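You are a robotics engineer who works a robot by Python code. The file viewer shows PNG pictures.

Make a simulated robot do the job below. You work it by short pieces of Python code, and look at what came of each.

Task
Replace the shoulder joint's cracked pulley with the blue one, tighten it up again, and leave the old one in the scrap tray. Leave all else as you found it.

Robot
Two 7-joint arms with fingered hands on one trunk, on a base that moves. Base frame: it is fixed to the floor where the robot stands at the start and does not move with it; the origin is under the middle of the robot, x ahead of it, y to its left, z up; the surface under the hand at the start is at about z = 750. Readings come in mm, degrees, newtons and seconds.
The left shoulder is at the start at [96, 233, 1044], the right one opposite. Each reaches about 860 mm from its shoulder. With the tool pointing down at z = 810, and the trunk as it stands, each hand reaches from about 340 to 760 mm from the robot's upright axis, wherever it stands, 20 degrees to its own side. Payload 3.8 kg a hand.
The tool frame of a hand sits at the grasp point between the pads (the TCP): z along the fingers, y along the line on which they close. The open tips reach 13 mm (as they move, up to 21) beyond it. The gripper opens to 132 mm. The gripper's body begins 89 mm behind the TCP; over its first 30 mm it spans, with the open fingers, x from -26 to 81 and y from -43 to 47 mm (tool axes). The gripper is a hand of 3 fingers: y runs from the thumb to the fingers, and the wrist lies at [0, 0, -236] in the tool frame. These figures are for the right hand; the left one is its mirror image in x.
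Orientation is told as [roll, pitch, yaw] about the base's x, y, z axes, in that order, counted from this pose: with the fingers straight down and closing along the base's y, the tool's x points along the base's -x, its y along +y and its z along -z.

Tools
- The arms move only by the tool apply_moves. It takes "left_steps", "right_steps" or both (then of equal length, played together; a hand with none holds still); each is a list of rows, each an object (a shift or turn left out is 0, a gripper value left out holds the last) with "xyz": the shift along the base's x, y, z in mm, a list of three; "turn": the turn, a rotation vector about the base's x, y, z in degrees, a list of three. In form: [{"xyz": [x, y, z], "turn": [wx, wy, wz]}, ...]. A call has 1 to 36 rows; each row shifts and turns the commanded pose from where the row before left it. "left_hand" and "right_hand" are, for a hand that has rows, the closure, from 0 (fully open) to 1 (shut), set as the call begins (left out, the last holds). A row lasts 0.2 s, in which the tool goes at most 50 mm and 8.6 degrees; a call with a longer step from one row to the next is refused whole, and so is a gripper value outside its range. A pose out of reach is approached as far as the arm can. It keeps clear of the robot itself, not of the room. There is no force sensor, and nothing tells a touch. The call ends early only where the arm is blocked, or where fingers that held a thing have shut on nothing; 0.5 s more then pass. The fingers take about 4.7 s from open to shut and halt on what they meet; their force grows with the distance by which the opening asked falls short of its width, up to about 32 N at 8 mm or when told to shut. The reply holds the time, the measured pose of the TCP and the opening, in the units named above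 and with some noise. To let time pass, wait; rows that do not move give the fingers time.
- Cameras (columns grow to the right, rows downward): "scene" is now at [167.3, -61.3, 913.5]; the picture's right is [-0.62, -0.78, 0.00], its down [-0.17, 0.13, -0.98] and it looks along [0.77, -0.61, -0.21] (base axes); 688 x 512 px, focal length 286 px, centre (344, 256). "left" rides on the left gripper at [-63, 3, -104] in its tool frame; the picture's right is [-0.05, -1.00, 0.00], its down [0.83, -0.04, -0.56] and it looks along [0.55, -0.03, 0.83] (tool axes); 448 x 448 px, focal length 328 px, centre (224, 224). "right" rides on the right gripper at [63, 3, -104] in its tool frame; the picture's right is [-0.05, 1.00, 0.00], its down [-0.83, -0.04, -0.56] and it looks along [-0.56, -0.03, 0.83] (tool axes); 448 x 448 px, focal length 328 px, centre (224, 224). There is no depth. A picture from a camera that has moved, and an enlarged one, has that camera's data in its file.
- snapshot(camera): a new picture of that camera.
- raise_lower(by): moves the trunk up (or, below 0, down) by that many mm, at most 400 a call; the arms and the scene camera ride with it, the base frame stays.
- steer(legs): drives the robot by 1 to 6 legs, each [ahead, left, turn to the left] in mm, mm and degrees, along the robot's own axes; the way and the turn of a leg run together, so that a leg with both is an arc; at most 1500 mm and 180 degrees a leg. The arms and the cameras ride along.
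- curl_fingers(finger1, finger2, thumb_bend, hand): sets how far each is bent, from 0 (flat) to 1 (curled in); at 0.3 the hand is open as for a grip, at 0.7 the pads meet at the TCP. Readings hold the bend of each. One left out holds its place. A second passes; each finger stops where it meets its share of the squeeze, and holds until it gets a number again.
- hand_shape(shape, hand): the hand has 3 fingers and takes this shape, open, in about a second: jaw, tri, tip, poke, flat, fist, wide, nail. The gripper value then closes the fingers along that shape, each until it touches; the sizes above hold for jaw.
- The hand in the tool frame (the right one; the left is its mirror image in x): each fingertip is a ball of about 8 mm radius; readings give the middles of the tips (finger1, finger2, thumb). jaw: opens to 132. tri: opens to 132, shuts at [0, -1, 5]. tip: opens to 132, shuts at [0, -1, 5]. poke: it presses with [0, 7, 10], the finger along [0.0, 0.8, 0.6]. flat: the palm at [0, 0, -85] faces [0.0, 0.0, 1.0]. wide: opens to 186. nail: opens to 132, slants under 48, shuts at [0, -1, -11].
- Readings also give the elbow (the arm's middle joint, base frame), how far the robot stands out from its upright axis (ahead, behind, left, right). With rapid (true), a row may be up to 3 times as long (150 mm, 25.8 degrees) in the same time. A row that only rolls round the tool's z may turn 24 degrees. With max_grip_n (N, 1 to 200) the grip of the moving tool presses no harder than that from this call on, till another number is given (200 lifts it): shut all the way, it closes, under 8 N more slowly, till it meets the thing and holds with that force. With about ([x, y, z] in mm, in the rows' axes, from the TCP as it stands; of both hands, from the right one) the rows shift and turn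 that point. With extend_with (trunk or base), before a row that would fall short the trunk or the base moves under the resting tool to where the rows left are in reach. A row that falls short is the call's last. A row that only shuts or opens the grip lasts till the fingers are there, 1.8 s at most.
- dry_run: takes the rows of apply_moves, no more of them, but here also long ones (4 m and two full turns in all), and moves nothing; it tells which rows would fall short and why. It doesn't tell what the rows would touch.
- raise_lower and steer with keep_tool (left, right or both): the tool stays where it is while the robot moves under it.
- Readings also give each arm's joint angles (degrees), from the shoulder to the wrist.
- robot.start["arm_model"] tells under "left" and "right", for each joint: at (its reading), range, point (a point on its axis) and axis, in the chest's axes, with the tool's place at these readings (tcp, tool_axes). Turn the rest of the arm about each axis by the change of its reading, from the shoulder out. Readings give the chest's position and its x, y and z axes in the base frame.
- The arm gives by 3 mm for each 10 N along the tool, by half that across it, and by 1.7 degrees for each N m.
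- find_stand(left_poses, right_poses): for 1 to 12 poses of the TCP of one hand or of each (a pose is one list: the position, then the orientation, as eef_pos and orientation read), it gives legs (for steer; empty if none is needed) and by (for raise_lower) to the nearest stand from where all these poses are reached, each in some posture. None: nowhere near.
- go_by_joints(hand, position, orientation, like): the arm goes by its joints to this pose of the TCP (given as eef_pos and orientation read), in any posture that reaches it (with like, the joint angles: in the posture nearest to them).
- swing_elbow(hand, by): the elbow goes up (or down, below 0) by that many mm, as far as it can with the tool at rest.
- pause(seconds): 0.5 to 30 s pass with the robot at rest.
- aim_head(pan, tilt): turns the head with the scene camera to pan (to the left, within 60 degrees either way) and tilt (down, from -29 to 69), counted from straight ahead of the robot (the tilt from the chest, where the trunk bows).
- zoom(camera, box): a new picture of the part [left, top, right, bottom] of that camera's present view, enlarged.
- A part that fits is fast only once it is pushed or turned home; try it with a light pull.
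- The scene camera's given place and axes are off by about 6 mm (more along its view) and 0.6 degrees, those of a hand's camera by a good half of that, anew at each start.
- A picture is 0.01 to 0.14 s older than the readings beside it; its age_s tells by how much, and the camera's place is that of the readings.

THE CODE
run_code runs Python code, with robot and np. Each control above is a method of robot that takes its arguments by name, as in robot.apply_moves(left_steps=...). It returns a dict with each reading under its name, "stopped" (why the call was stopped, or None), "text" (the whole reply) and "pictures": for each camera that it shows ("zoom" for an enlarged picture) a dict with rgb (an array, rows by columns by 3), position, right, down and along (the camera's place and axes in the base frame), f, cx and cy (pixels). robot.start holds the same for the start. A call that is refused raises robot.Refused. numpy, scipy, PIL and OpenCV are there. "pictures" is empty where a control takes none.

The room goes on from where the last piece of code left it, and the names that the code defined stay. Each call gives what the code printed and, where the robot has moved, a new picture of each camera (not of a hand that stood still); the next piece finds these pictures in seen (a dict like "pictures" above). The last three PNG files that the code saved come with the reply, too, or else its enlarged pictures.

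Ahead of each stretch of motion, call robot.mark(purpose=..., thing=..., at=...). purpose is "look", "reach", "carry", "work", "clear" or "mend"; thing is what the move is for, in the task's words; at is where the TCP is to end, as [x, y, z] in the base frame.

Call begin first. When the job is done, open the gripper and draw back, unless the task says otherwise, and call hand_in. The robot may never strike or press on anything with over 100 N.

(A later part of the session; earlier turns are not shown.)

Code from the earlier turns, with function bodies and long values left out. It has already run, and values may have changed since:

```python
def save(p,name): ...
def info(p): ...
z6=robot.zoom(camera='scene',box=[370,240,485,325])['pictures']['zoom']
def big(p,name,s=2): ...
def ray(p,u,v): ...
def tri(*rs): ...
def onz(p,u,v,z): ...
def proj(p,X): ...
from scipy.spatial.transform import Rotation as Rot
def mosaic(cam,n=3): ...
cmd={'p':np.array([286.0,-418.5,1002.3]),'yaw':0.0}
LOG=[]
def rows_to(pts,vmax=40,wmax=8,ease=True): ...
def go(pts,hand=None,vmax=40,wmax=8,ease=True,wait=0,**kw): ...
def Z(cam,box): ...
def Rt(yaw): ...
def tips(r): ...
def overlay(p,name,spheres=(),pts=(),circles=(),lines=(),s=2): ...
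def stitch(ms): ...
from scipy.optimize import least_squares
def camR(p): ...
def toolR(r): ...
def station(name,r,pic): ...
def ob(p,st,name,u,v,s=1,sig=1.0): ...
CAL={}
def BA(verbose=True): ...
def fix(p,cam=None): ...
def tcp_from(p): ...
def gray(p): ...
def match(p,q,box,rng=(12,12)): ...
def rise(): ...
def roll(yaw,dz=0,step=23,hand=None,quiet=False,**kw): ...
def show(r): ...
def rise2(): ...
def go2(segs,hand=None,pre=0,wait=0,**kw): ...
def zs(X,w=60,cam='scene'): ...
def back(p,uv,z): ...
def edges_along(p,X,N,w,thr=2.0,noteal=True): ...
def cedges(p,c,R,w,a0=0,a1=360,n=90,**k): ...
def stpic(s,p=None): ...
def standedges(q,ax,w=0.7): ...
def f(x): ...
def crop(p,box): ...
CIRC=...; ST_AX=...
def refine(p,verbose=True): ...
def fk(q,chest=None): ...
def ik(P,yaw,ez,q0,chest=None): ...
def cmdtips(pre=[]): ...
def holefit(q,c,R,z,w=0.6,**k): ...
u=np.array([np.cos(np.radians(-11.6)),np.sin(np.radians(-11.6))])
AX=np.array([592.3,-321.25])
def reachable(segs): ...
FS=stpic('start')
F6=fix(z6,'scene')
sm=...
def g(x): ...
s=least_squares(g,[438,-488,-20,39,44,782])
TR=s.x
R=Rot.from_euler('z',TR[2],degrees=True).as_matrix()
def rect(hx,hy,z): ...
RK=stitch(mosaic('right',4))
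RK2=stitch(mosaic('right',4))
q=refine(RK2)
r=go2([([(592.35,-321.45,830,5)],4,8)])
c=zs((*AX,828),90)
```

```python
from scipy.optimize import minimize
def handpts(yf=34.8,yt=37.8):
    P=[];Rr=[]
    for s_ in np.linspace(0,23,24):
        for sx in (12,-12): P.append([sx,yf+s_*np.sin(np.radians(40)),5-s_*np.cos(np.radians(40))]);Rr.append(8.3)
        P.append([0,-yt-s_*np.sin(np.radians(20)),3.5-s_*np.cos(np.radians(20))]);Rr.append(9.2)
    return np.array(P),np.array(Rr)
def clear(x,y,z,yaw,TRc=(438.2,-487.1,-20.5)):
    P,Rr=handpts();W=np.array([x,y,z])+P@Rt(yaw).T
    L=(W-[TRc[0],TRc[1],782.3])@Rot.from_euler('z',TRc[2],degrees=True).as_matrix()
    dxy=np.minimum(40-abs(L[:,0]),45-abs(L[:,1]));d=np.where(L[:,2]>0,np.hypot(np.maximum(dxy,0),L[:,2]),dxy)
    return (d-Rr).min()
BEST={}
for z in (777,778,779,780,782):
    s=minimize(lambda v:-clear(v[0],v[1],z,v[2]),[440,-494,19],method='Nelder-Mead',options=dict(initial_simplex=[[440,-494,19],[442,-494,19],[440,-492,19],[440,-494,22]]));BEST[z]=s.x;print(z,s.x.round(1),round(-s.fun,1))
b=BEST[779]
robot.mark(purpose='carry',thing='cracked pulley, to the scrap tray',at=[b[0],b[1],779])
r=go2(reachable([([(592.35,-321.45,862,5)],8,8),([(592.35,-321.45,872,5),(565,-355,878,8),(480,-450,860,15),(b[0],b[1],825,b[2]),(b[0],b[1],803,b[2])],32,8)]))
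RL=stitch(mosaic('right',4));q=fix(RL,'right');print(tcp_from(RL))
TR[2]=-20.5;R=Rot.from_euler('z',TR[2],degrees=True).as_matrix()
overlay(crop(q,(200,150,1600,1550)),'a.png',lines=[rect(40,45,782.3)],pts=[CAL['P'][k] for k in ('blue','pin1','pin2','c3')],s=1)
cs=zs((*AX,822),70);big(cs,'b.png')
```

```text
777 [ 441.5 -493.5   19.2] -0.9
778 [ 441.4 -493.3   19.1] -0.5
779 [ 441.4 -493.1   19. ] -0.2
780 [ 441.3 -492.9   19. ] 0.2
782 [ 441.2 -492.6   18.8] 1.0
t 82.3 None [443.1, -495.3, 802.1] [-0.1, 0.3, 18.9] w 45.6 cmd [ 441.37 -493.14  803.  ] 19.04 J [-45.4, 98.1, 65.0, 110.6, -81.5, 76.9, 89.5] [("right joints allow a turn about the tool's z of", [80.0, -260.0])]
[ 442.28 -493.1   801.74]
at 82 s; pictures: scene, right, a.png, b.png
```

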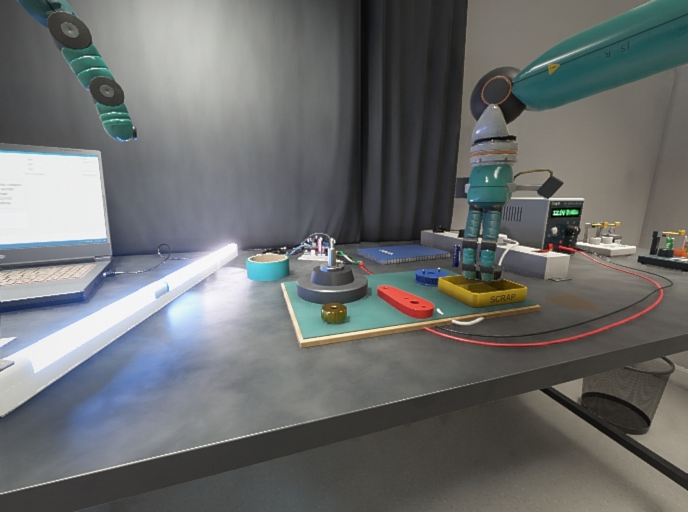

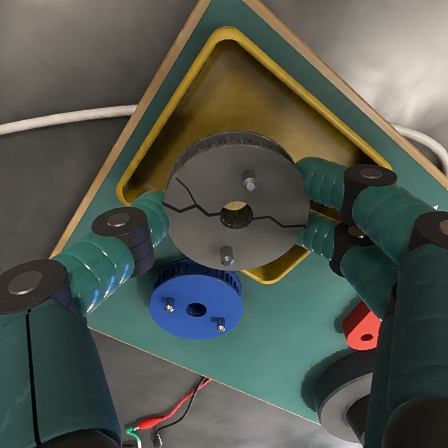

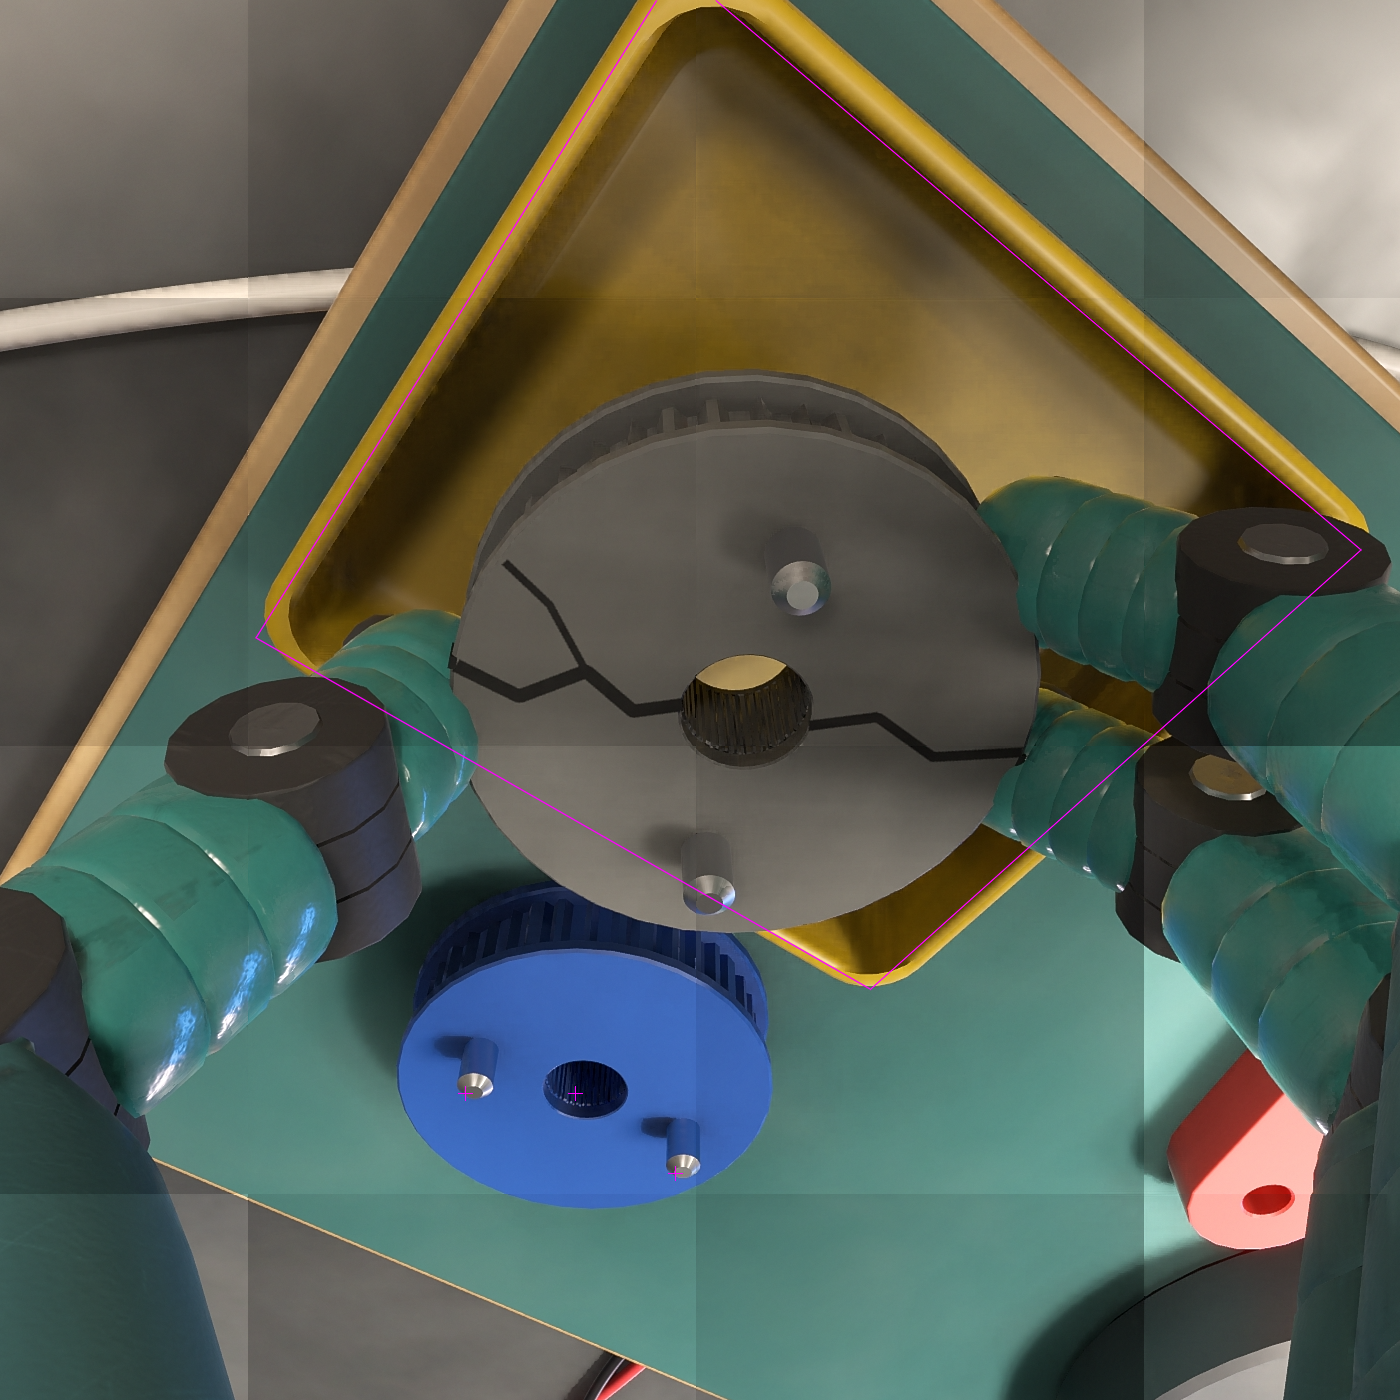

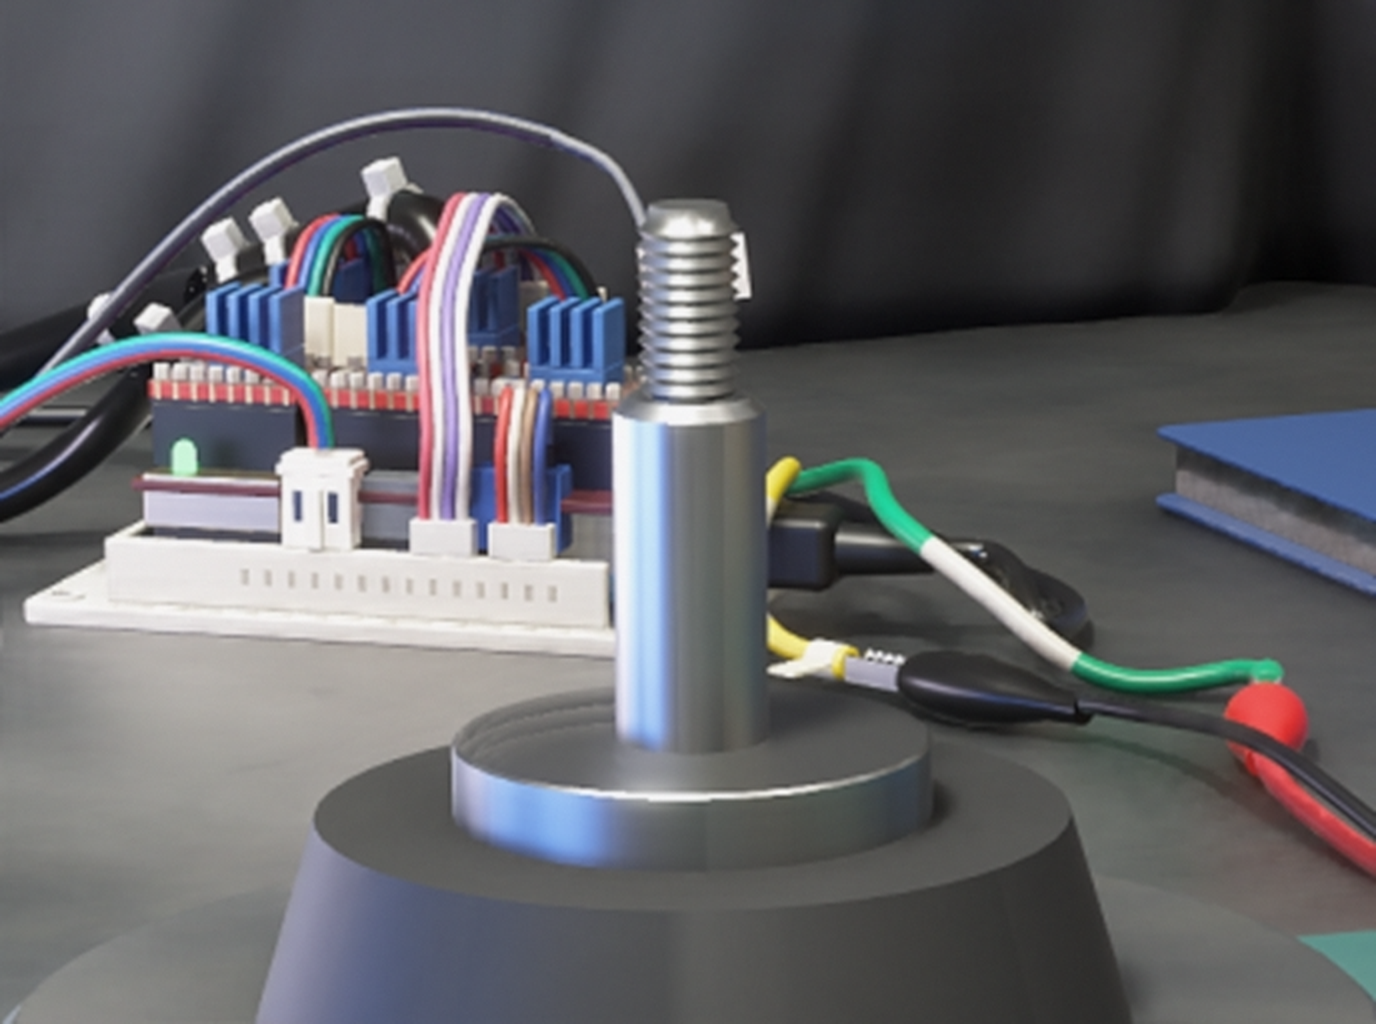

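```python
cmd['p']=np.array([442.7,-494.3,802.2])
r=go2([([(441.4,-493.2,778.2,19)],6,8)])
c=zs((441,-493,780),110);save(c,'a.png')
robot.mark(purpose='clear',thing='cracked pulley',at=[442,-494,815])
r=go2([([(441.6,-493.9,784,19),(441.6,-493.9,796,19)],7,8),([(444,-494,815,17)],14,8)],hand=0.57,pre=1)
RN=stitch(mosaic('right',4));q=fix(RN,'right');print(tcp_from(RN))
print(holefit(q,CAL['P']['blue'],28,776.2,1.5),holefit(q,CAL['P']['blue'],6.5,776.2,1.5))
```

```text
t 83.8 None [441.8, -491.9, 778.6] [-0.2, 0.3, 18.9] w 45.6 cmd [ 441.4 -493.2  778.2] 19.0 J [-46.3, 99.3, 61.3, 110.9, -82.8, 72.3, 90.2] [("right joints allow a turn about the tool's z of", [80.0, -260.0])]
t 86.4 None [443.1, -494.6, 815.6] [-0.1, 0.1, 17.1] w 56.5 cmd [ 444. -494.  815.] 17.0 J [-43.3, 97.5, 66.0, 110.5, -81.0, 80.0, 91.3] [("right joints allow a turn about the tool's z of", [80.0, -260.0])]
[ 444.72 -494.22  816.49]
(array([ 529.85, -491.52,   28.  ]), np.float64(0.063), 60) (array([ 530.05, -491.42,    6.26]), np.float64(0.032), 60)
at 86 s; pictures: scene, right, a.png
```

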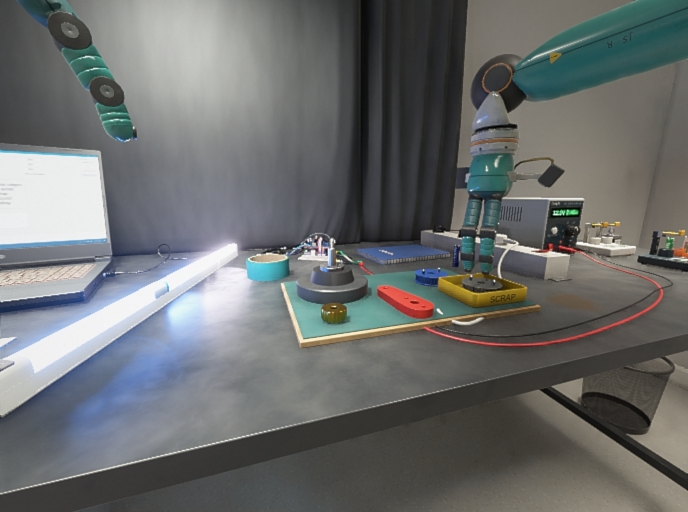

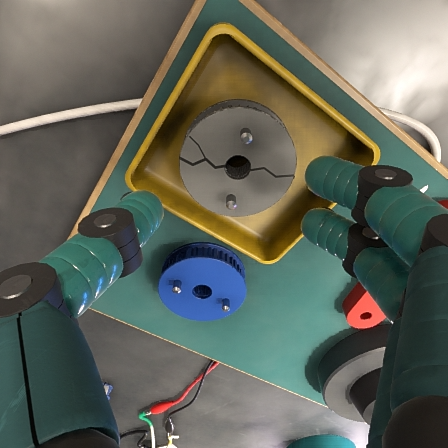

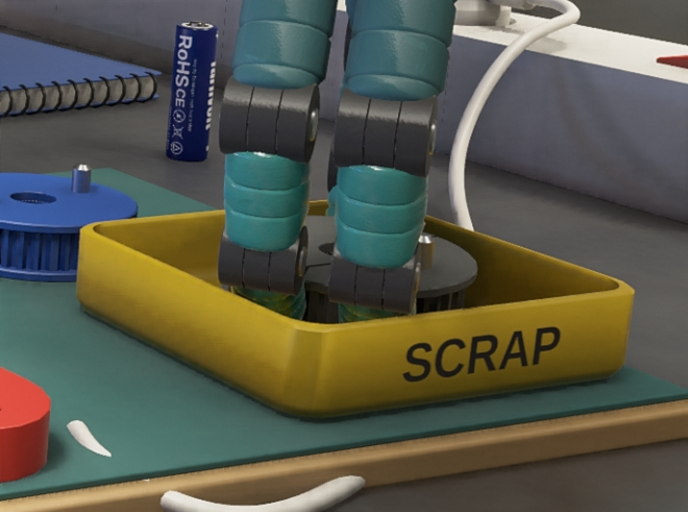

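```python
B=np.array([529.0,-491.3,775.3])
robot.mark(purpose='reach',thing='blue pulley',at=B.tolist())
r=go2(reachable([([(480,-493,822,5),(523,-491.5,816,-12),(B[0],B[1],803,-15),(B[0],B[1],790,-15)],25,8),([(*B,-15)],6,8)]),hand=0.45)
RO=stitch(mosaic('right',4));q=fix(RO,'right')
def tcpq(q):
    Rc=camR(q)@CAL['Rh'].T;return q['position']-Rc@CAL['th'],Rc
def discfit(q,c,R,z,w=1.5,arcs=((0,360),),noteal=False):
    """horizontal circle of known radius: centre xyz"""
    x=np.array([c[0],c[1],z],float)
    for it in range(4):
        e=np.vstack([cedges(q,x,R,w,a0,a1,n=int((a1-a0)/3),noteal=noteal) for a0,a1 in arcs])
        s=least_squares(lambda x:np.linalg.norm(back(q,e,x[2])[:,:2]-x[:2],axis=1)-R,x,loss='cauchy',f_scale=0.1);x=s.x;w=max(w*0.6,0.35)
    return x,np.median(abs(s.fun)).round(3),len(e)
x,m,n=discfit(q,B,28,776.2,arcs=((-70,40),(110,220)));print(x,m,n,'tcp',tcpq(q)[0],'rel',x-tcpq(q)[0])
hb=holefit(q,x,6.3,x[2],1.0);print(hb)
overlay(crop(q,(500,400,1400,1200)),'a.png',circles=[(x,28),((*hb[0][:2],x[2]),hb[0][2])],s=1)
```

```text
t 88.7 None [527.9, -492.9, 778.1] [-0.2, 0.1, -14.8] w 71.2 cmd [ 529.  -491.3  775.3] -15.0 J [-46.2, 115.9, 57.6, 92.7, -73.4, 68.0, 118.7] [("right joints allow a turn about the tool's z of", [50.0, -290.0])]
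[ 530.2955214  -490.45764498  776.55075839] 0.035 72 tcp [ 529.26589862 -491.91968107  777.73724858] rel [ 1.02962279  1.46203609 -1.18649018]
(array([ 530.4 , -490.45,    6.29]), np.float64(0.031), 60)
at 89 s; pictures: scene, right, a.png
```

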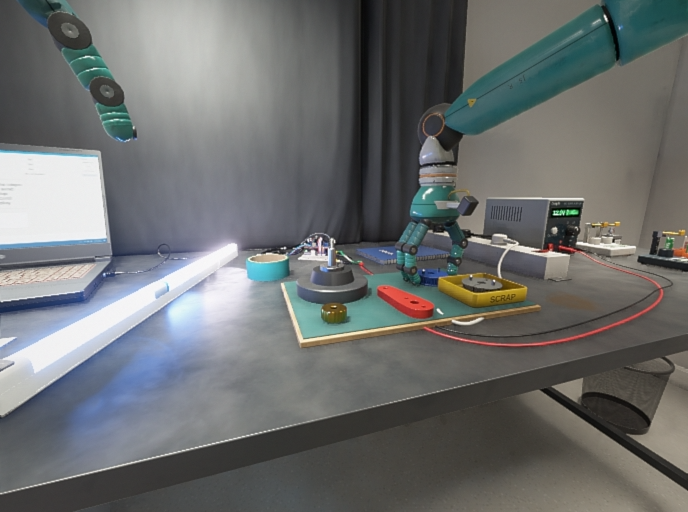

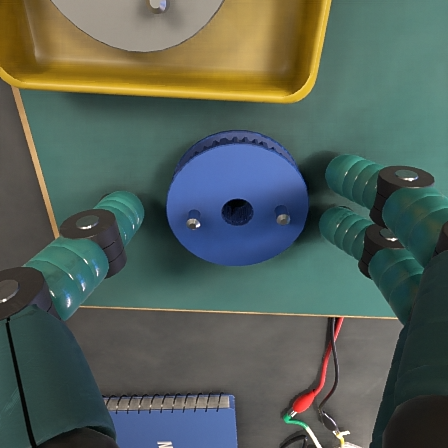

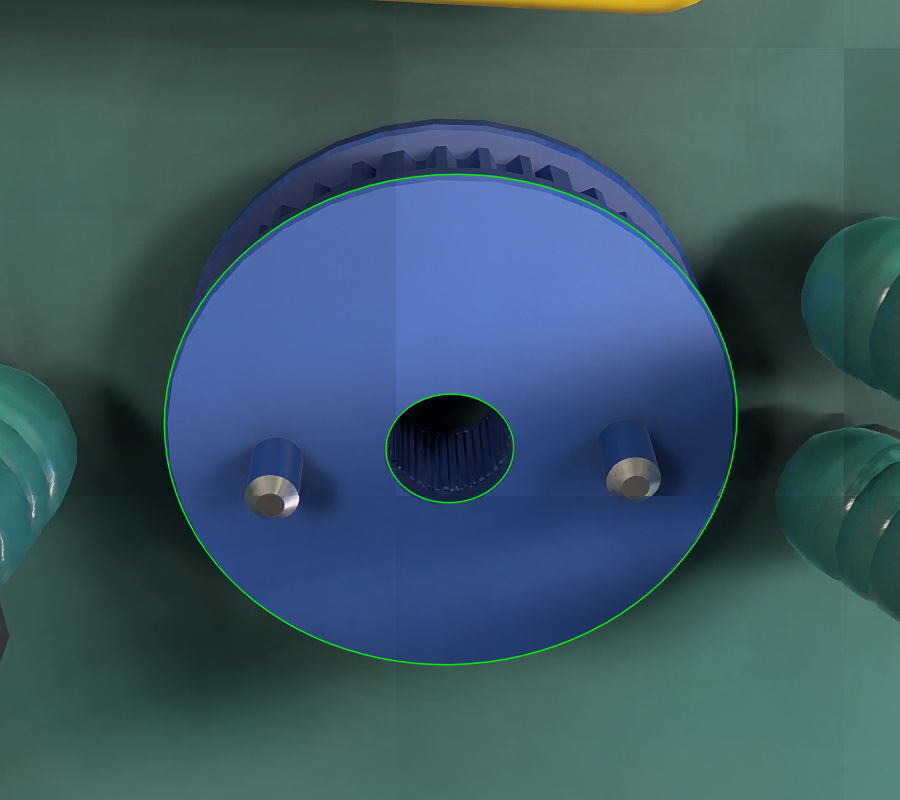

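```python
r=robot.apply_moves(right_steps=[{'xyz':[0.9,1.6,-2.6],'turn':[0.1,-0.1,0]}]+[{'xyz':[0,0,0]}]*4,right_hand=1.0,max_grip_n=15)
cmd['p']=np.array([529.0,-491.1,775.0]);show(r);print(r['right_fingertips'])
def pulley(q,guess,ang):
    T,Rc=tcpq(q);yaw=np.degrees(np.arctan2(-Rc[1,0],-Rc[0,0]))
    x,m,n=discfit(q,guess,28,guess[2],arcs=((yaw-55,yaw+55),(yaw+130,yaw+235)))
    hb=holefit(q,x,6.3,x[2],0.8)
    v=np.array([np.cos(np.radians(ang)),np.sin(np.radians(ang))])
    ps=[holefit(q,x[:2]+s_*v,1.33,x[2]+8,0.6) for s_ in (-17.1,17.1)]
    d=ps[1][0]-ps[0][0];a=np.degrees(np.arctan2(d[1],d[0]))
    print('rim',x.round(2),m,'bore',hb[0],'in tool',(Rc.T@(x-T)).round(2),'tcp',T.round(2),'yaw',round(yaw,2),'\n pins',ps[0][:2],ps[1][:2],'mid',((ps[0][0]+ps[1][0])/2)[:2].round(2),'angle',round(a,2))
    return x,a,[(x,28),((*x[:2],x[2]-16),28),((*hb[0][:2],x[2]),hb[0][2])]+[((*p[0][:2],x[2]+8),p[0][2]) for p in ps]
RP=stitch(mosaic('right',4));q=fix(RP,'right')
x,a,cc=pulley(q,tcpq(q)[0]+[0,0,1.2],75.6)
overlay(crop(q,(500,400,1400,1200)),'a.png',circles=cc,s=1)
```

```text
t 90.2 None [528.9, -489.7, 774.6] [-0.1, -0.1, -15.0] w 47.5 cmd [ 529.  -491.1  775. ] -15.0 J [-46.4, 116.1, 57.3, 92.9, -73.3, 67.3, 119.2] [("right joints allow a turn about the tool's z of", [50.0, -290.0])]
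[[12.1, 30.8, 5.0], [-12.3, 32.2, 5.6], [0.2, -31.9, 4.2]]
rim [ 530.79 -490.23  776.92] 0.057 bore [ 530.9  -490.19    6.28] in tool [-1.29  1.08 -2.16] tcp [ 529.26 -490.94  774.76] yaw -15.01 
 pins (array([ 527.14, -506.81,    1.31]), np.float64(0.013)) (array([ 535.01, -473.59,    1.3 ]), np.float64(0.012)) mid [ 531.08 -490.2 ] angle 76.67
at 90 s; pictures: scene, right, a.png
```

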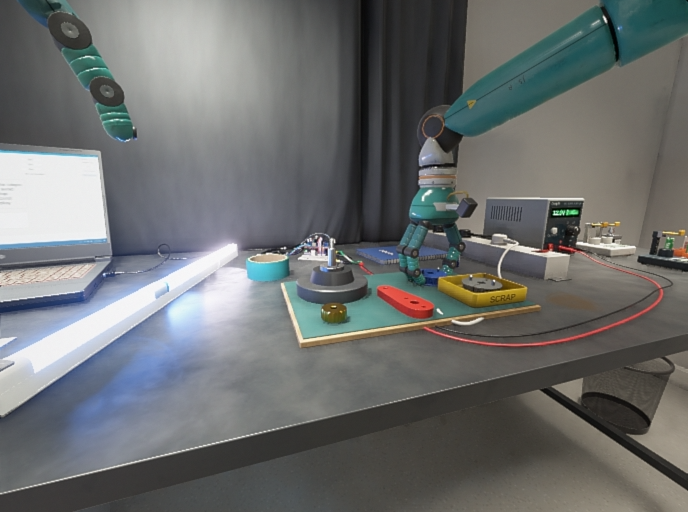

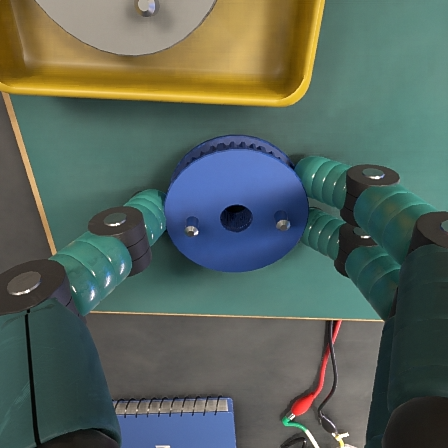

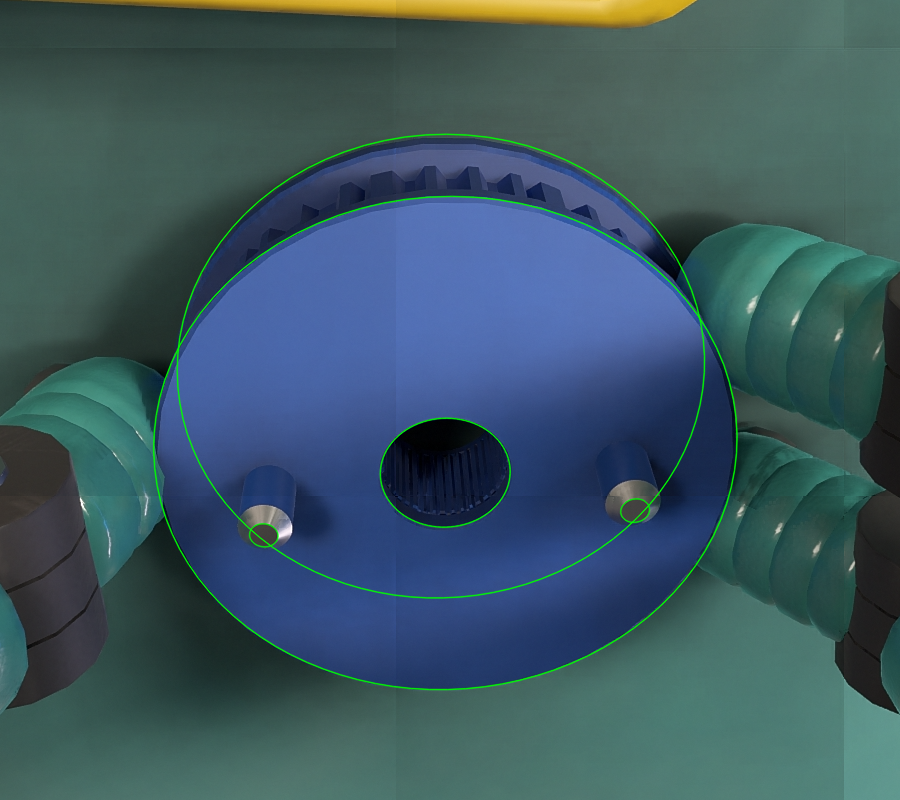

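```python
robot.mark(purpose='carry',thing='blue pulley, onto the shoulder shaft',at=[593.1,-322.8,818])
r=go2(reachable([([(529,-491,795,-15),(535,-475,840,0),(555,-420,874,30),(582,-350,880,62),(593.1,-322.8,878,76.8),(593.1,-322.8,865,76.8)],24,8.4)]))
RQ=stitch(mosaic('right',4));q=refine(RQ)
x,a,cc=pulley(q,q['tcp']+[-0.8,1.5,2.2],168.5)
overlay(crop(q,(450,100,1400,1200)),'a.png',circles=cc+[((*ST_AX,z),R_) for z,R_ in CIRC],s=1)
c=zs((*AX,848),80);big(c,'b.png')
```

```text
t 93.4 None [594.9, -318.6, 863.5] [0.2, -0.1, 76.6] w 46.3 cmd [ 593.1 -322.8  865. ] 76.8 J [-39.3, 135.5, 67.4, 91.5, -67.5, 78.0, 47.7] [("right joints allow a turn about the tool's z of", [130.0, -220.0])]
refine [ 1.42 -0.88  0.85] [80, 80, 50] med 0.26 tcp [ 593.74 -320.18  863.82]
rim [ 593.45 -316.89  865.61] 0.068 bore [ 592.69 -316.69    6.42] in tool [-3.14  1.05 -1.77] tcp [ 593.74 -320.18  863.82] yaw 76.67 
 pins (array([ 610.06, -320.06,    1.83]), np.float64(0.087)) (array([ 575.57, -313.3 ,    1.37]), np.float64(0.02)) mid [ 592.82 -316.68] angle 168.91
at 93 s; pictures: scene, right, a.png, b.png
```

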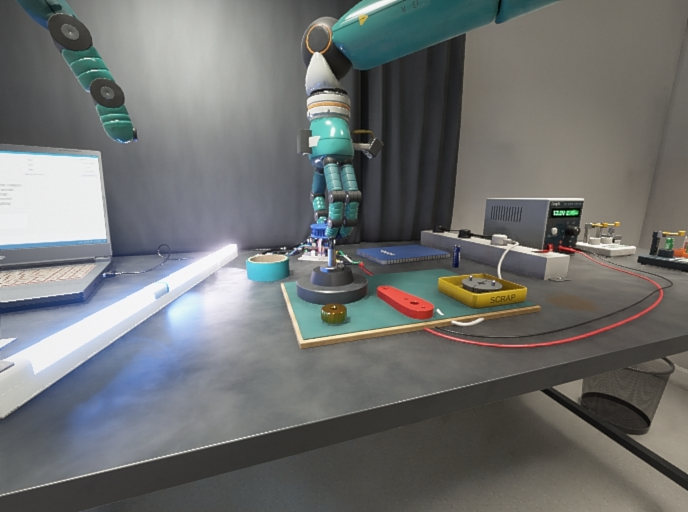

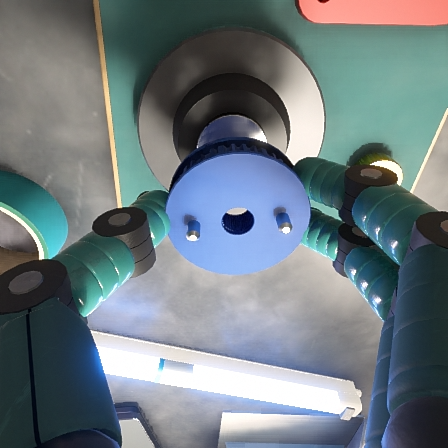

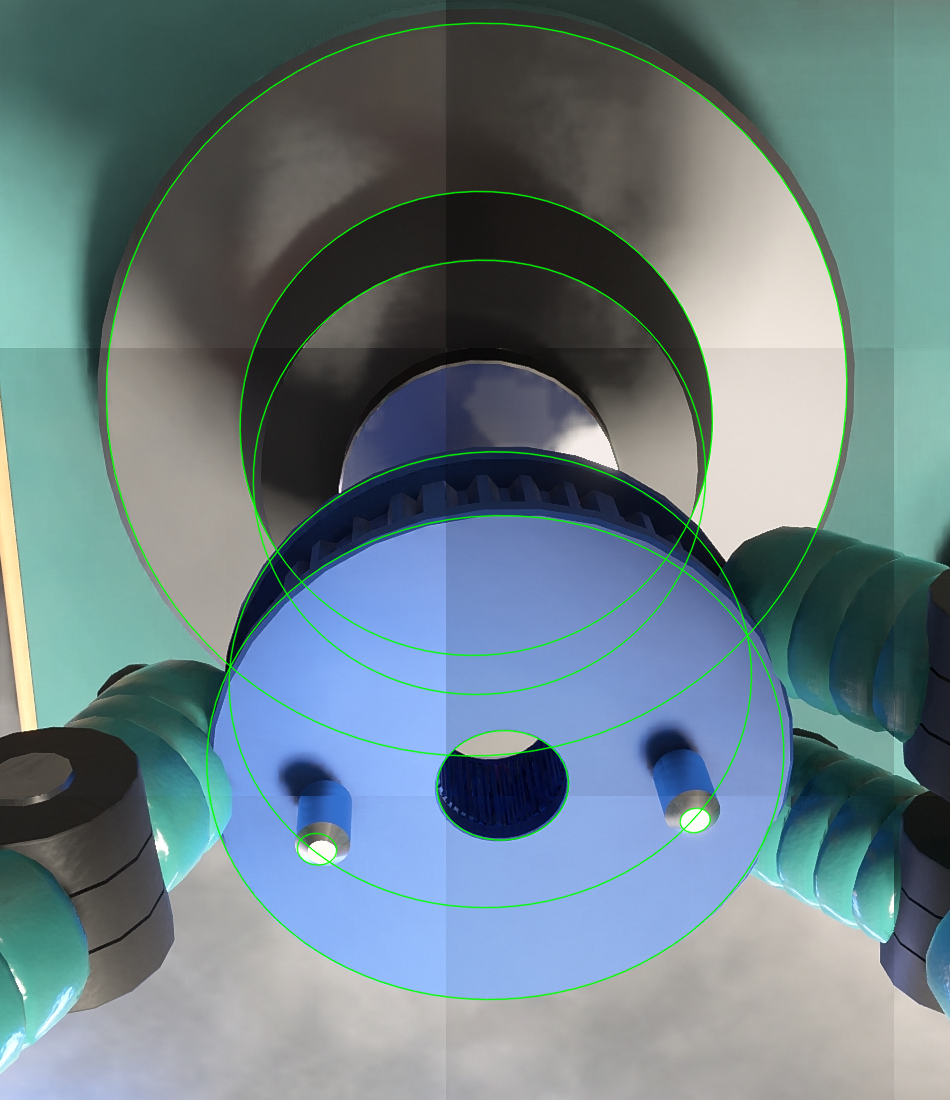

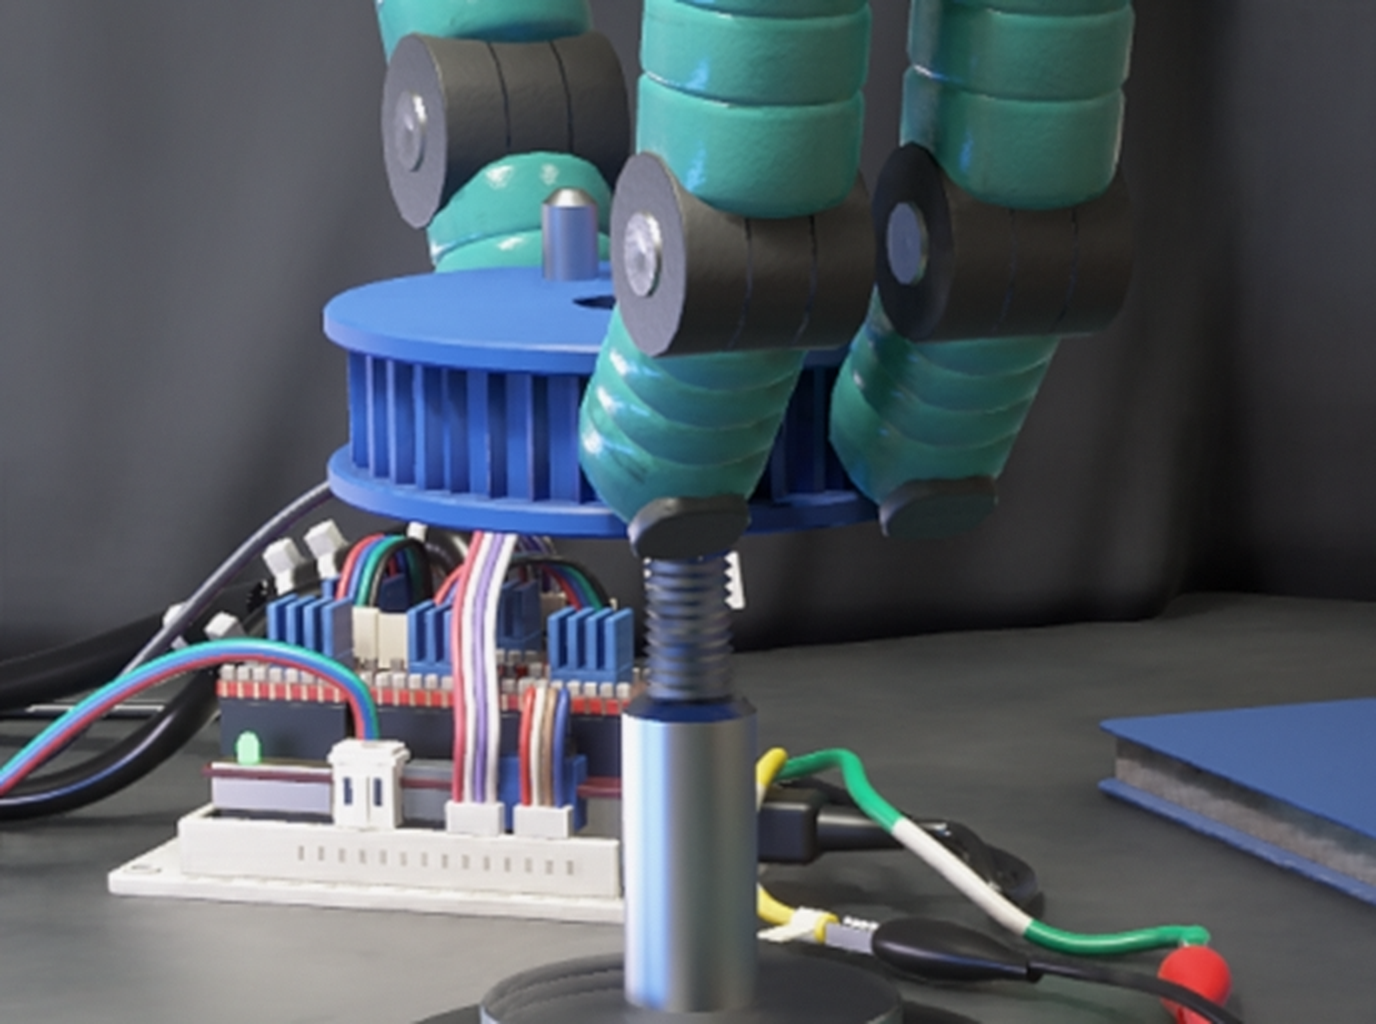

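```python
def fit6(q,model,t0,R0,ws=(1.2,0.8,0.5,0.35,0.3),prior=3.0):
    """model: list of (centre in the part's frame, radius, arcs counted from the direction away from the camera, weight)"""
    t=np.array(t0,float);R=np.array(R0,float);o=np.array(q['position'])
    for w in ws:
        v=R.T@(t-o);a0=np.degrees(np.arctan2(v[1],v[0]));E=[]
        for c,rad,arcs,wt in model:
            th=np.radians(np.concatenate([np.arange(a,b,4.) for a,b in arcs])+a0);N=np.stack([np.cos(th),np.sin(th),0*th],1)
            e=edges_along(q,t+(np.array(c)+rad*N)@R.T,N@R.T,min(w,rad*0.5),noteal=False)
            E.append(np.array(q['along'])+np.outer((e[:,0]-q['cx'])/q['f'],q['right'])+np.outer((e[:,1]-q['cy'])/q['f'],q['down']))
        def g(x,parts=False):
            Rr=Rot.from_rotvec(x[3:],degrees=True).as_matrix()@R;ol=Rr.T@(o-t-x[:3]);out=[]
            for (c,rad,arcs,wt),D in zip(model,E):
                dl=D@Rr;P=ol+dl*((c[2]-ol[2])/dl[:,2])[:,None];out.append((np.linalg.norm(P[:,:2]-c[:2],axis=1)-rad)*wt)
            if parts: return out
            return np.r_[np.concatenate(out)/0.08,Rot.from_matrix(Rr@np.array(R0).T).as_rotvec(degrees=True)/prior]
        s=least_squares(g,np.zeros(6),loss='cauchy');parts=g(s.x,True)
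        t=t+s.x[:3];R=Rot.from_rotvec(s.x[3:],degrees=True).as_matrix()@R
    print('fit',t.round(2),'axis tilt deg',np.degrees(R[:2,2]).round(2),'heading',np.degrees(np.arctan2(R[1,0],R[0,0])).round(2),'res',[(round(float(np.median(p)),2),round(float(np.median(abs(p))),2)) for p in parts if len(p)])
    th=np.linspace(0,2*np.pi,90);N=np.stack([np.cos(th),np.sin(th),0*th],1)
    return t,R,[t+(np.array(c)+rad*N)@R.T for c,rad,_,_ in model]
def Rz(a): return Rot.from_euler('z',a,degrees=True).as_matrix()
PM=[((0,0,0),28,((-55,55),),1),((0,0,0),6.29,((0,360),),1),((17.07,0,8),1.31,((0,360),),.7),((-17.07,0,8),1.31,((0,360),),.7),((0,0,-15.2),28,((135,225),),1)]
qo=fix(RO,'right');fit6(qo,PM,[530.4,-490.45,776.5],Rz(76))
qo=fix(RP,'right');fit6(qo,PM,[530.9,-490.2,776.9],Rz(76.7))
t,R_,ls=fit6(q,PM,[592.7,-316.8,866],Rz(168.9));print('bottom',t-16*R_[:,2])
overlay(crop(q,(600,500,1300,1150)),'a.png',lines=ls,s=1)
```

```text
fit [ 530.36 -490.46  776.7 ] axis tilt deg [0.6  0.07] heading 75.55 res [(0.02, 0.04), (0.0, 0.03), (-0.01, 0.02), (-0.0, 0.02), (-0.01, 0.04)]
fit [ 530.91 -490.21  776.98] axis tilt deg [0.68 0.51] heading 76.22 res [(0.03, 0.06), (-0.01, 0.04), (-0.01, 0.02), (-0.0, 0.02), (-0.01, 0.02)]
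fit [ 592.5  -317.95  867.39] axis tilt deg [-1.58  1.59] heading 168.25 res [(0.02, 0.04), (-0.03, 0.04), (0.04, 0.04), (0.02, 0.03), (0.01, 0.03)]
bottom [ 592.93722222 -318.39159278  851.39974375]
at 93 s; pictures: a.png
```

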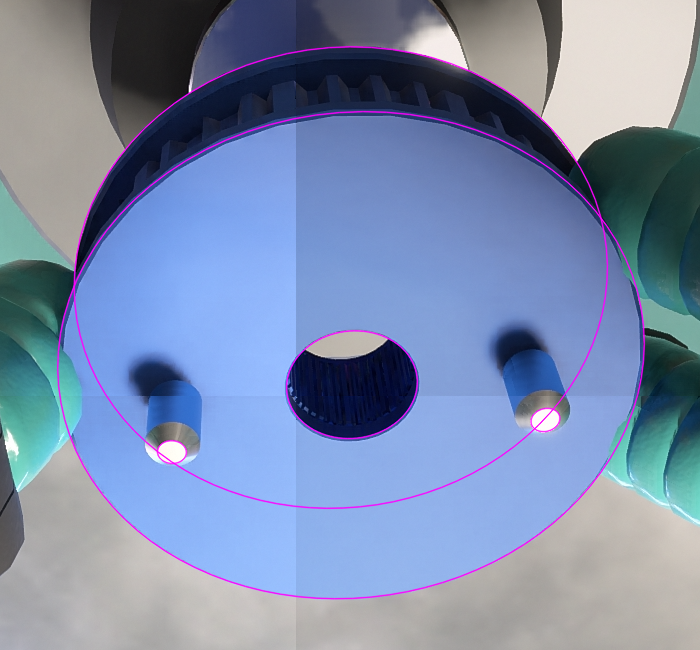

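```python
def ring(c,rad):
    th=np.linspace(0,2*np.pi,90);return np.array(c)+rad*np.stack([np.cos(th),np.sin(th),0*th],1)
SH=np.array([592.4,-321.2])
fc=fix(c,'scene')
overlay(fc,'a.png',lines=ls,circles=[((*SH,804.2),6),((*SH,830),6),((*SH,804.2),19),((*SH,846.3),3.1)])
```

```text
at 93 s; pictures: a.png
```

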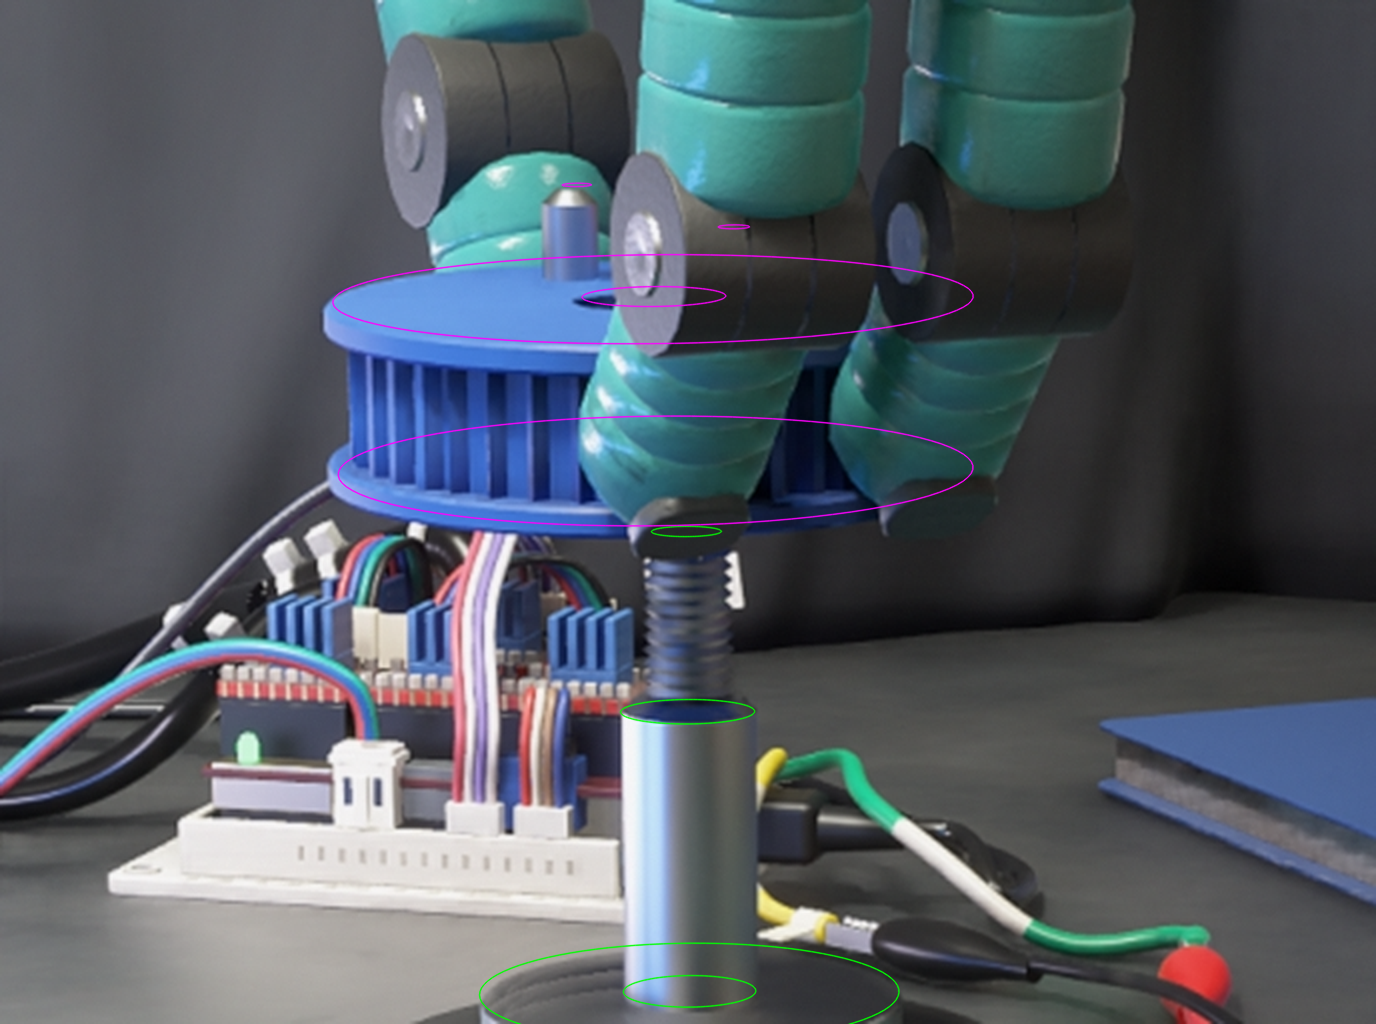

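```python
TILT=np.zeros(2)
def step(rows,hand=None,**kw):
    global TILT
    rr=[{'xyz':[float(v) for v in a[:3]],'turn':[float(v) for v in (list(a[3:]) or [0,0,0])]} for a in rows]
    if hand is not None: kw['right_hand']=hand
    r=robot.apply_moves(right_steps=rr,**kw)
    for a in rr: cmd['p']=cmd['p']+a['xyz'];TILT=TILT+a['turn'][:2];cmd['yaw']+=a['turn'][2]
    show(r);return r
cmd['p']=q['tcp'].copy()
r=step([(-0.3,-2.2,-0.5,0.6,0.9,0.1),(-0.2,-1.55,-1,0.4,0.6,0.1),(0,0,-2.5),(0,0,-5),(0,0,-5),(0,0,-3)])
def look(n=4):
    return stitch(mosaic('right',n))
RR=look();q=refine(RR)
t,R_,ls=fit6(q,PM,[*(q['tcp'][:2]+[-1.1,2.2]),q['tcp'][2]+3.5],Rz(168.5));print('bottom',t-16*R_[:,2])
overlay(crop(q,(600,500,1300,1150)),'a.png',lines=ls,circles=[((*SH,846.3),3.1)],s=1)
c=zs((*AX,835),80);overlay(fix(c,'scene'),'b.png',lines=ls,circles=[((*SH,804.2),6),((*SH,830),6),((*SH,804.2),19)])
```

```text
t 95.0 None [590.4, -324.5, 845.9] [1.7, -0.7, 77.0] w 46.3 cmd [ 593.24 -323.93  846.82] 77.0 J [-41.1, 135.3, 66.3, 90.9, -66.5, 76.2, 45.6] [("right joints allow a turn about the tool's z of", [130.0, -220.0])]
refine [-0.31 -0.12  0.3 ] [71, 80, 32] med 0.24 tcp [ 590.98 -325.17  846.53]
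fit [ 589.81 -323.05  850.24] axis tilt deg [-0.38  0.79] heading 168.45 res [(0.02, 0.03), (-0.02, 0.04), (0.05, 0.05), (0.03, 0.03), (0.0, 0.05)]
bottom [ 589.91879692 -323.27119192  834.2429473 ]
at 95 s; pictures: scene, right, a.png, b.png
```

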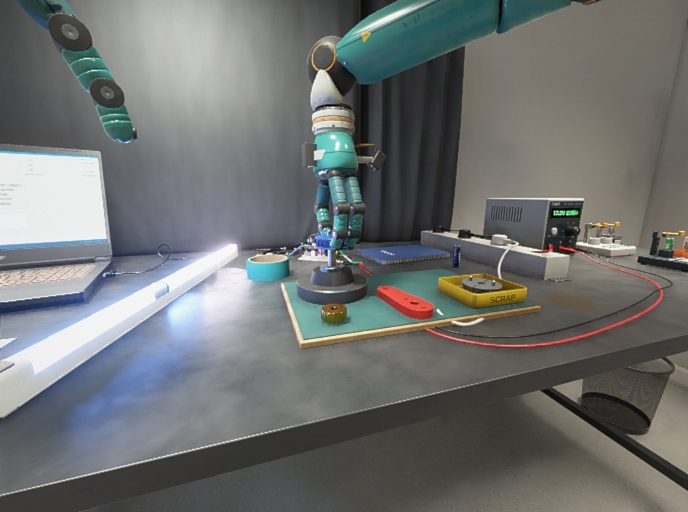

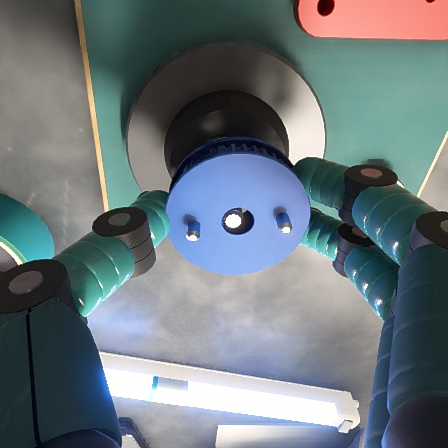

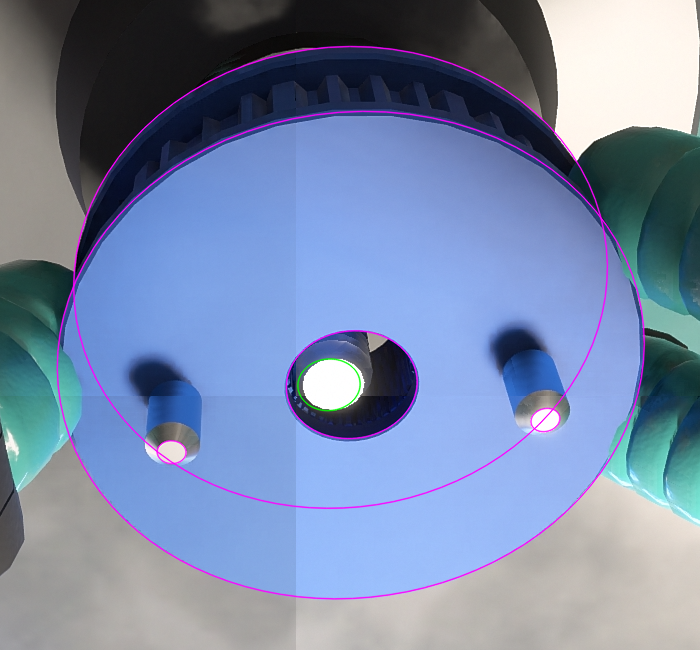

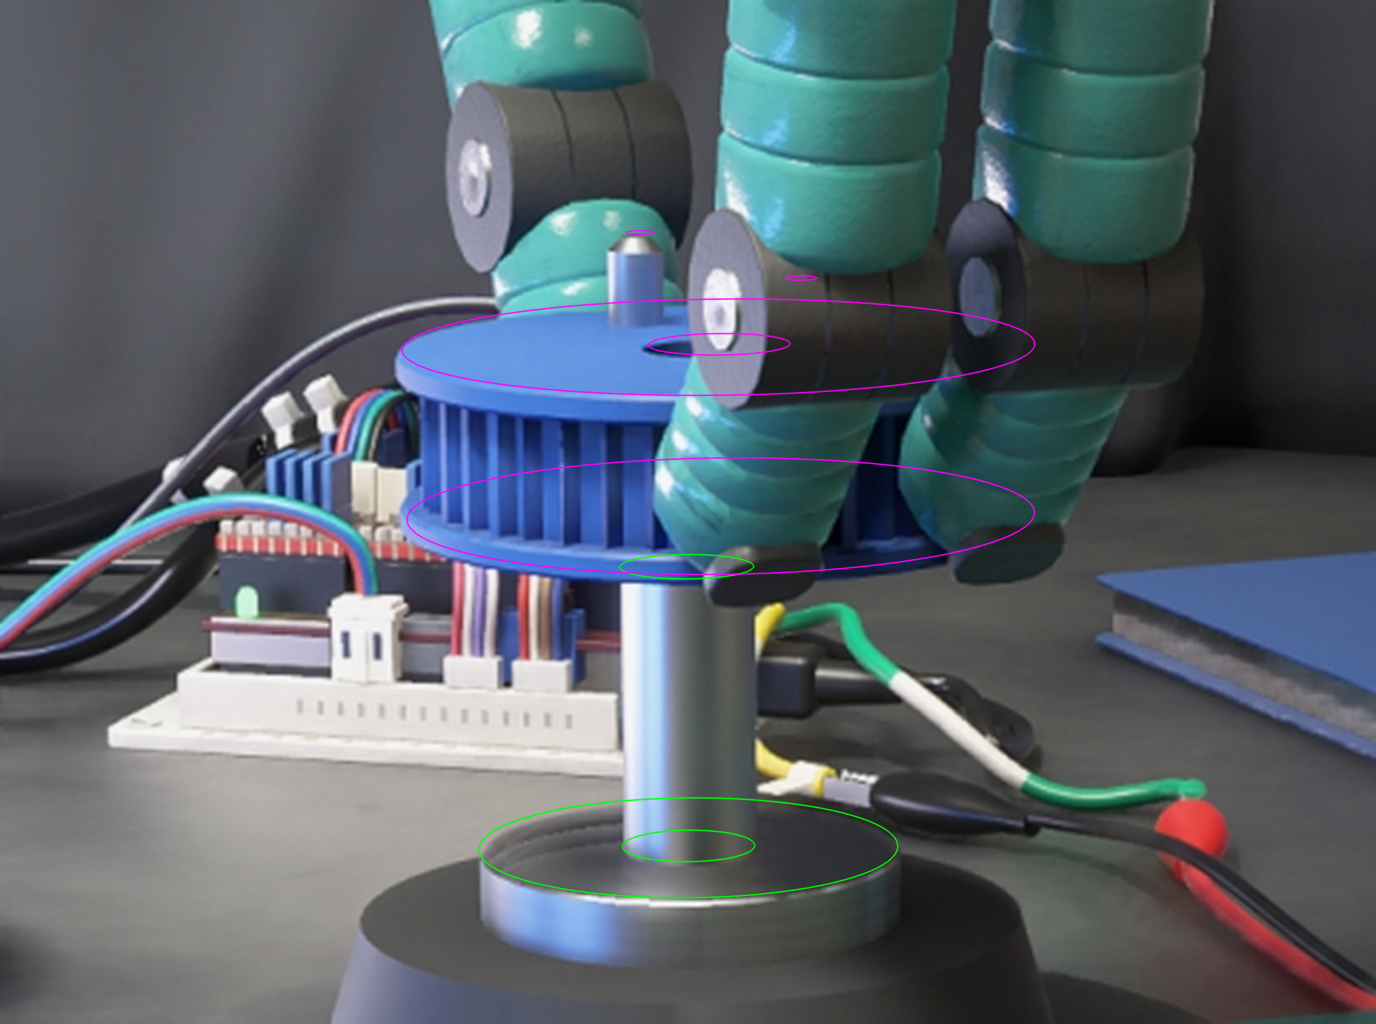

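```python
def truecmd():
    T0=cmdtips();T1=cmdtips([{'turn':[0,0,90]},{'turn':[0,0,90]}]);return ((T0+T1)/2).mean(0).round(2)+[0,0,4.6]
print('true cmd',truecmd(),LOG[-1]['chest position'],LOG[-2]['chest position'])
r=step([(1.2,0.7,-0.5),(0.9,0.6,-0.8),(0,0,0)])
RR=look();q=refine(RR)
t,R_,ls=fit6(q,PM,[*(q['tcp'][:2]+[-1.1,2.2]),q['tcp'][2]+3.5],Rz(168.5));print('bottom',t-16*R_[:,2])
print('true cmd',truecmd(),r['chest position'])
overlay(crop(q,(600,500,1300,1150)),'a.png',lines=ls,circles=[((*SH,846.3),3.1)],s=1)
```

```text
true cmd [ 592.4  -324.5   847.17] [123.4, 0.0, 1036.7] [123.4, -0.2, 1036.7]
t 95.7 None [594.4, -322.9, 845.8] [1.7, -0.6, 76.8] w 46.3 cmd [ 595.34 -322.63  845.52] 77.0 J [-41.3, 136.0, 66.2, 90.1, -66.2, 76.0, 45.4] [("right joints allow a turn about the tool's z of", [130.0, -220.0])]
refine [-0.08  0.1   1.25] [76, 80, 28] med 0.24 tcp [ 594.09 -323.58  845.72]
fit [ 592.92 -321.46  849.41] axis tilt deg [-0.32  0.74] heading 168.39 res [(0.02, 0.03), (-0.02, 0.04), (0.05, 0.05), (0.03, 0.03), (0.0, 0.04)]
bottom [ 593.00971932 -321.66147258  833.41650853]
true cmd [ 594.5  -323.2   845.87] [123.5, 0.1, 1036.7]
at 96 s; pictures: scene, right, a.png
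```

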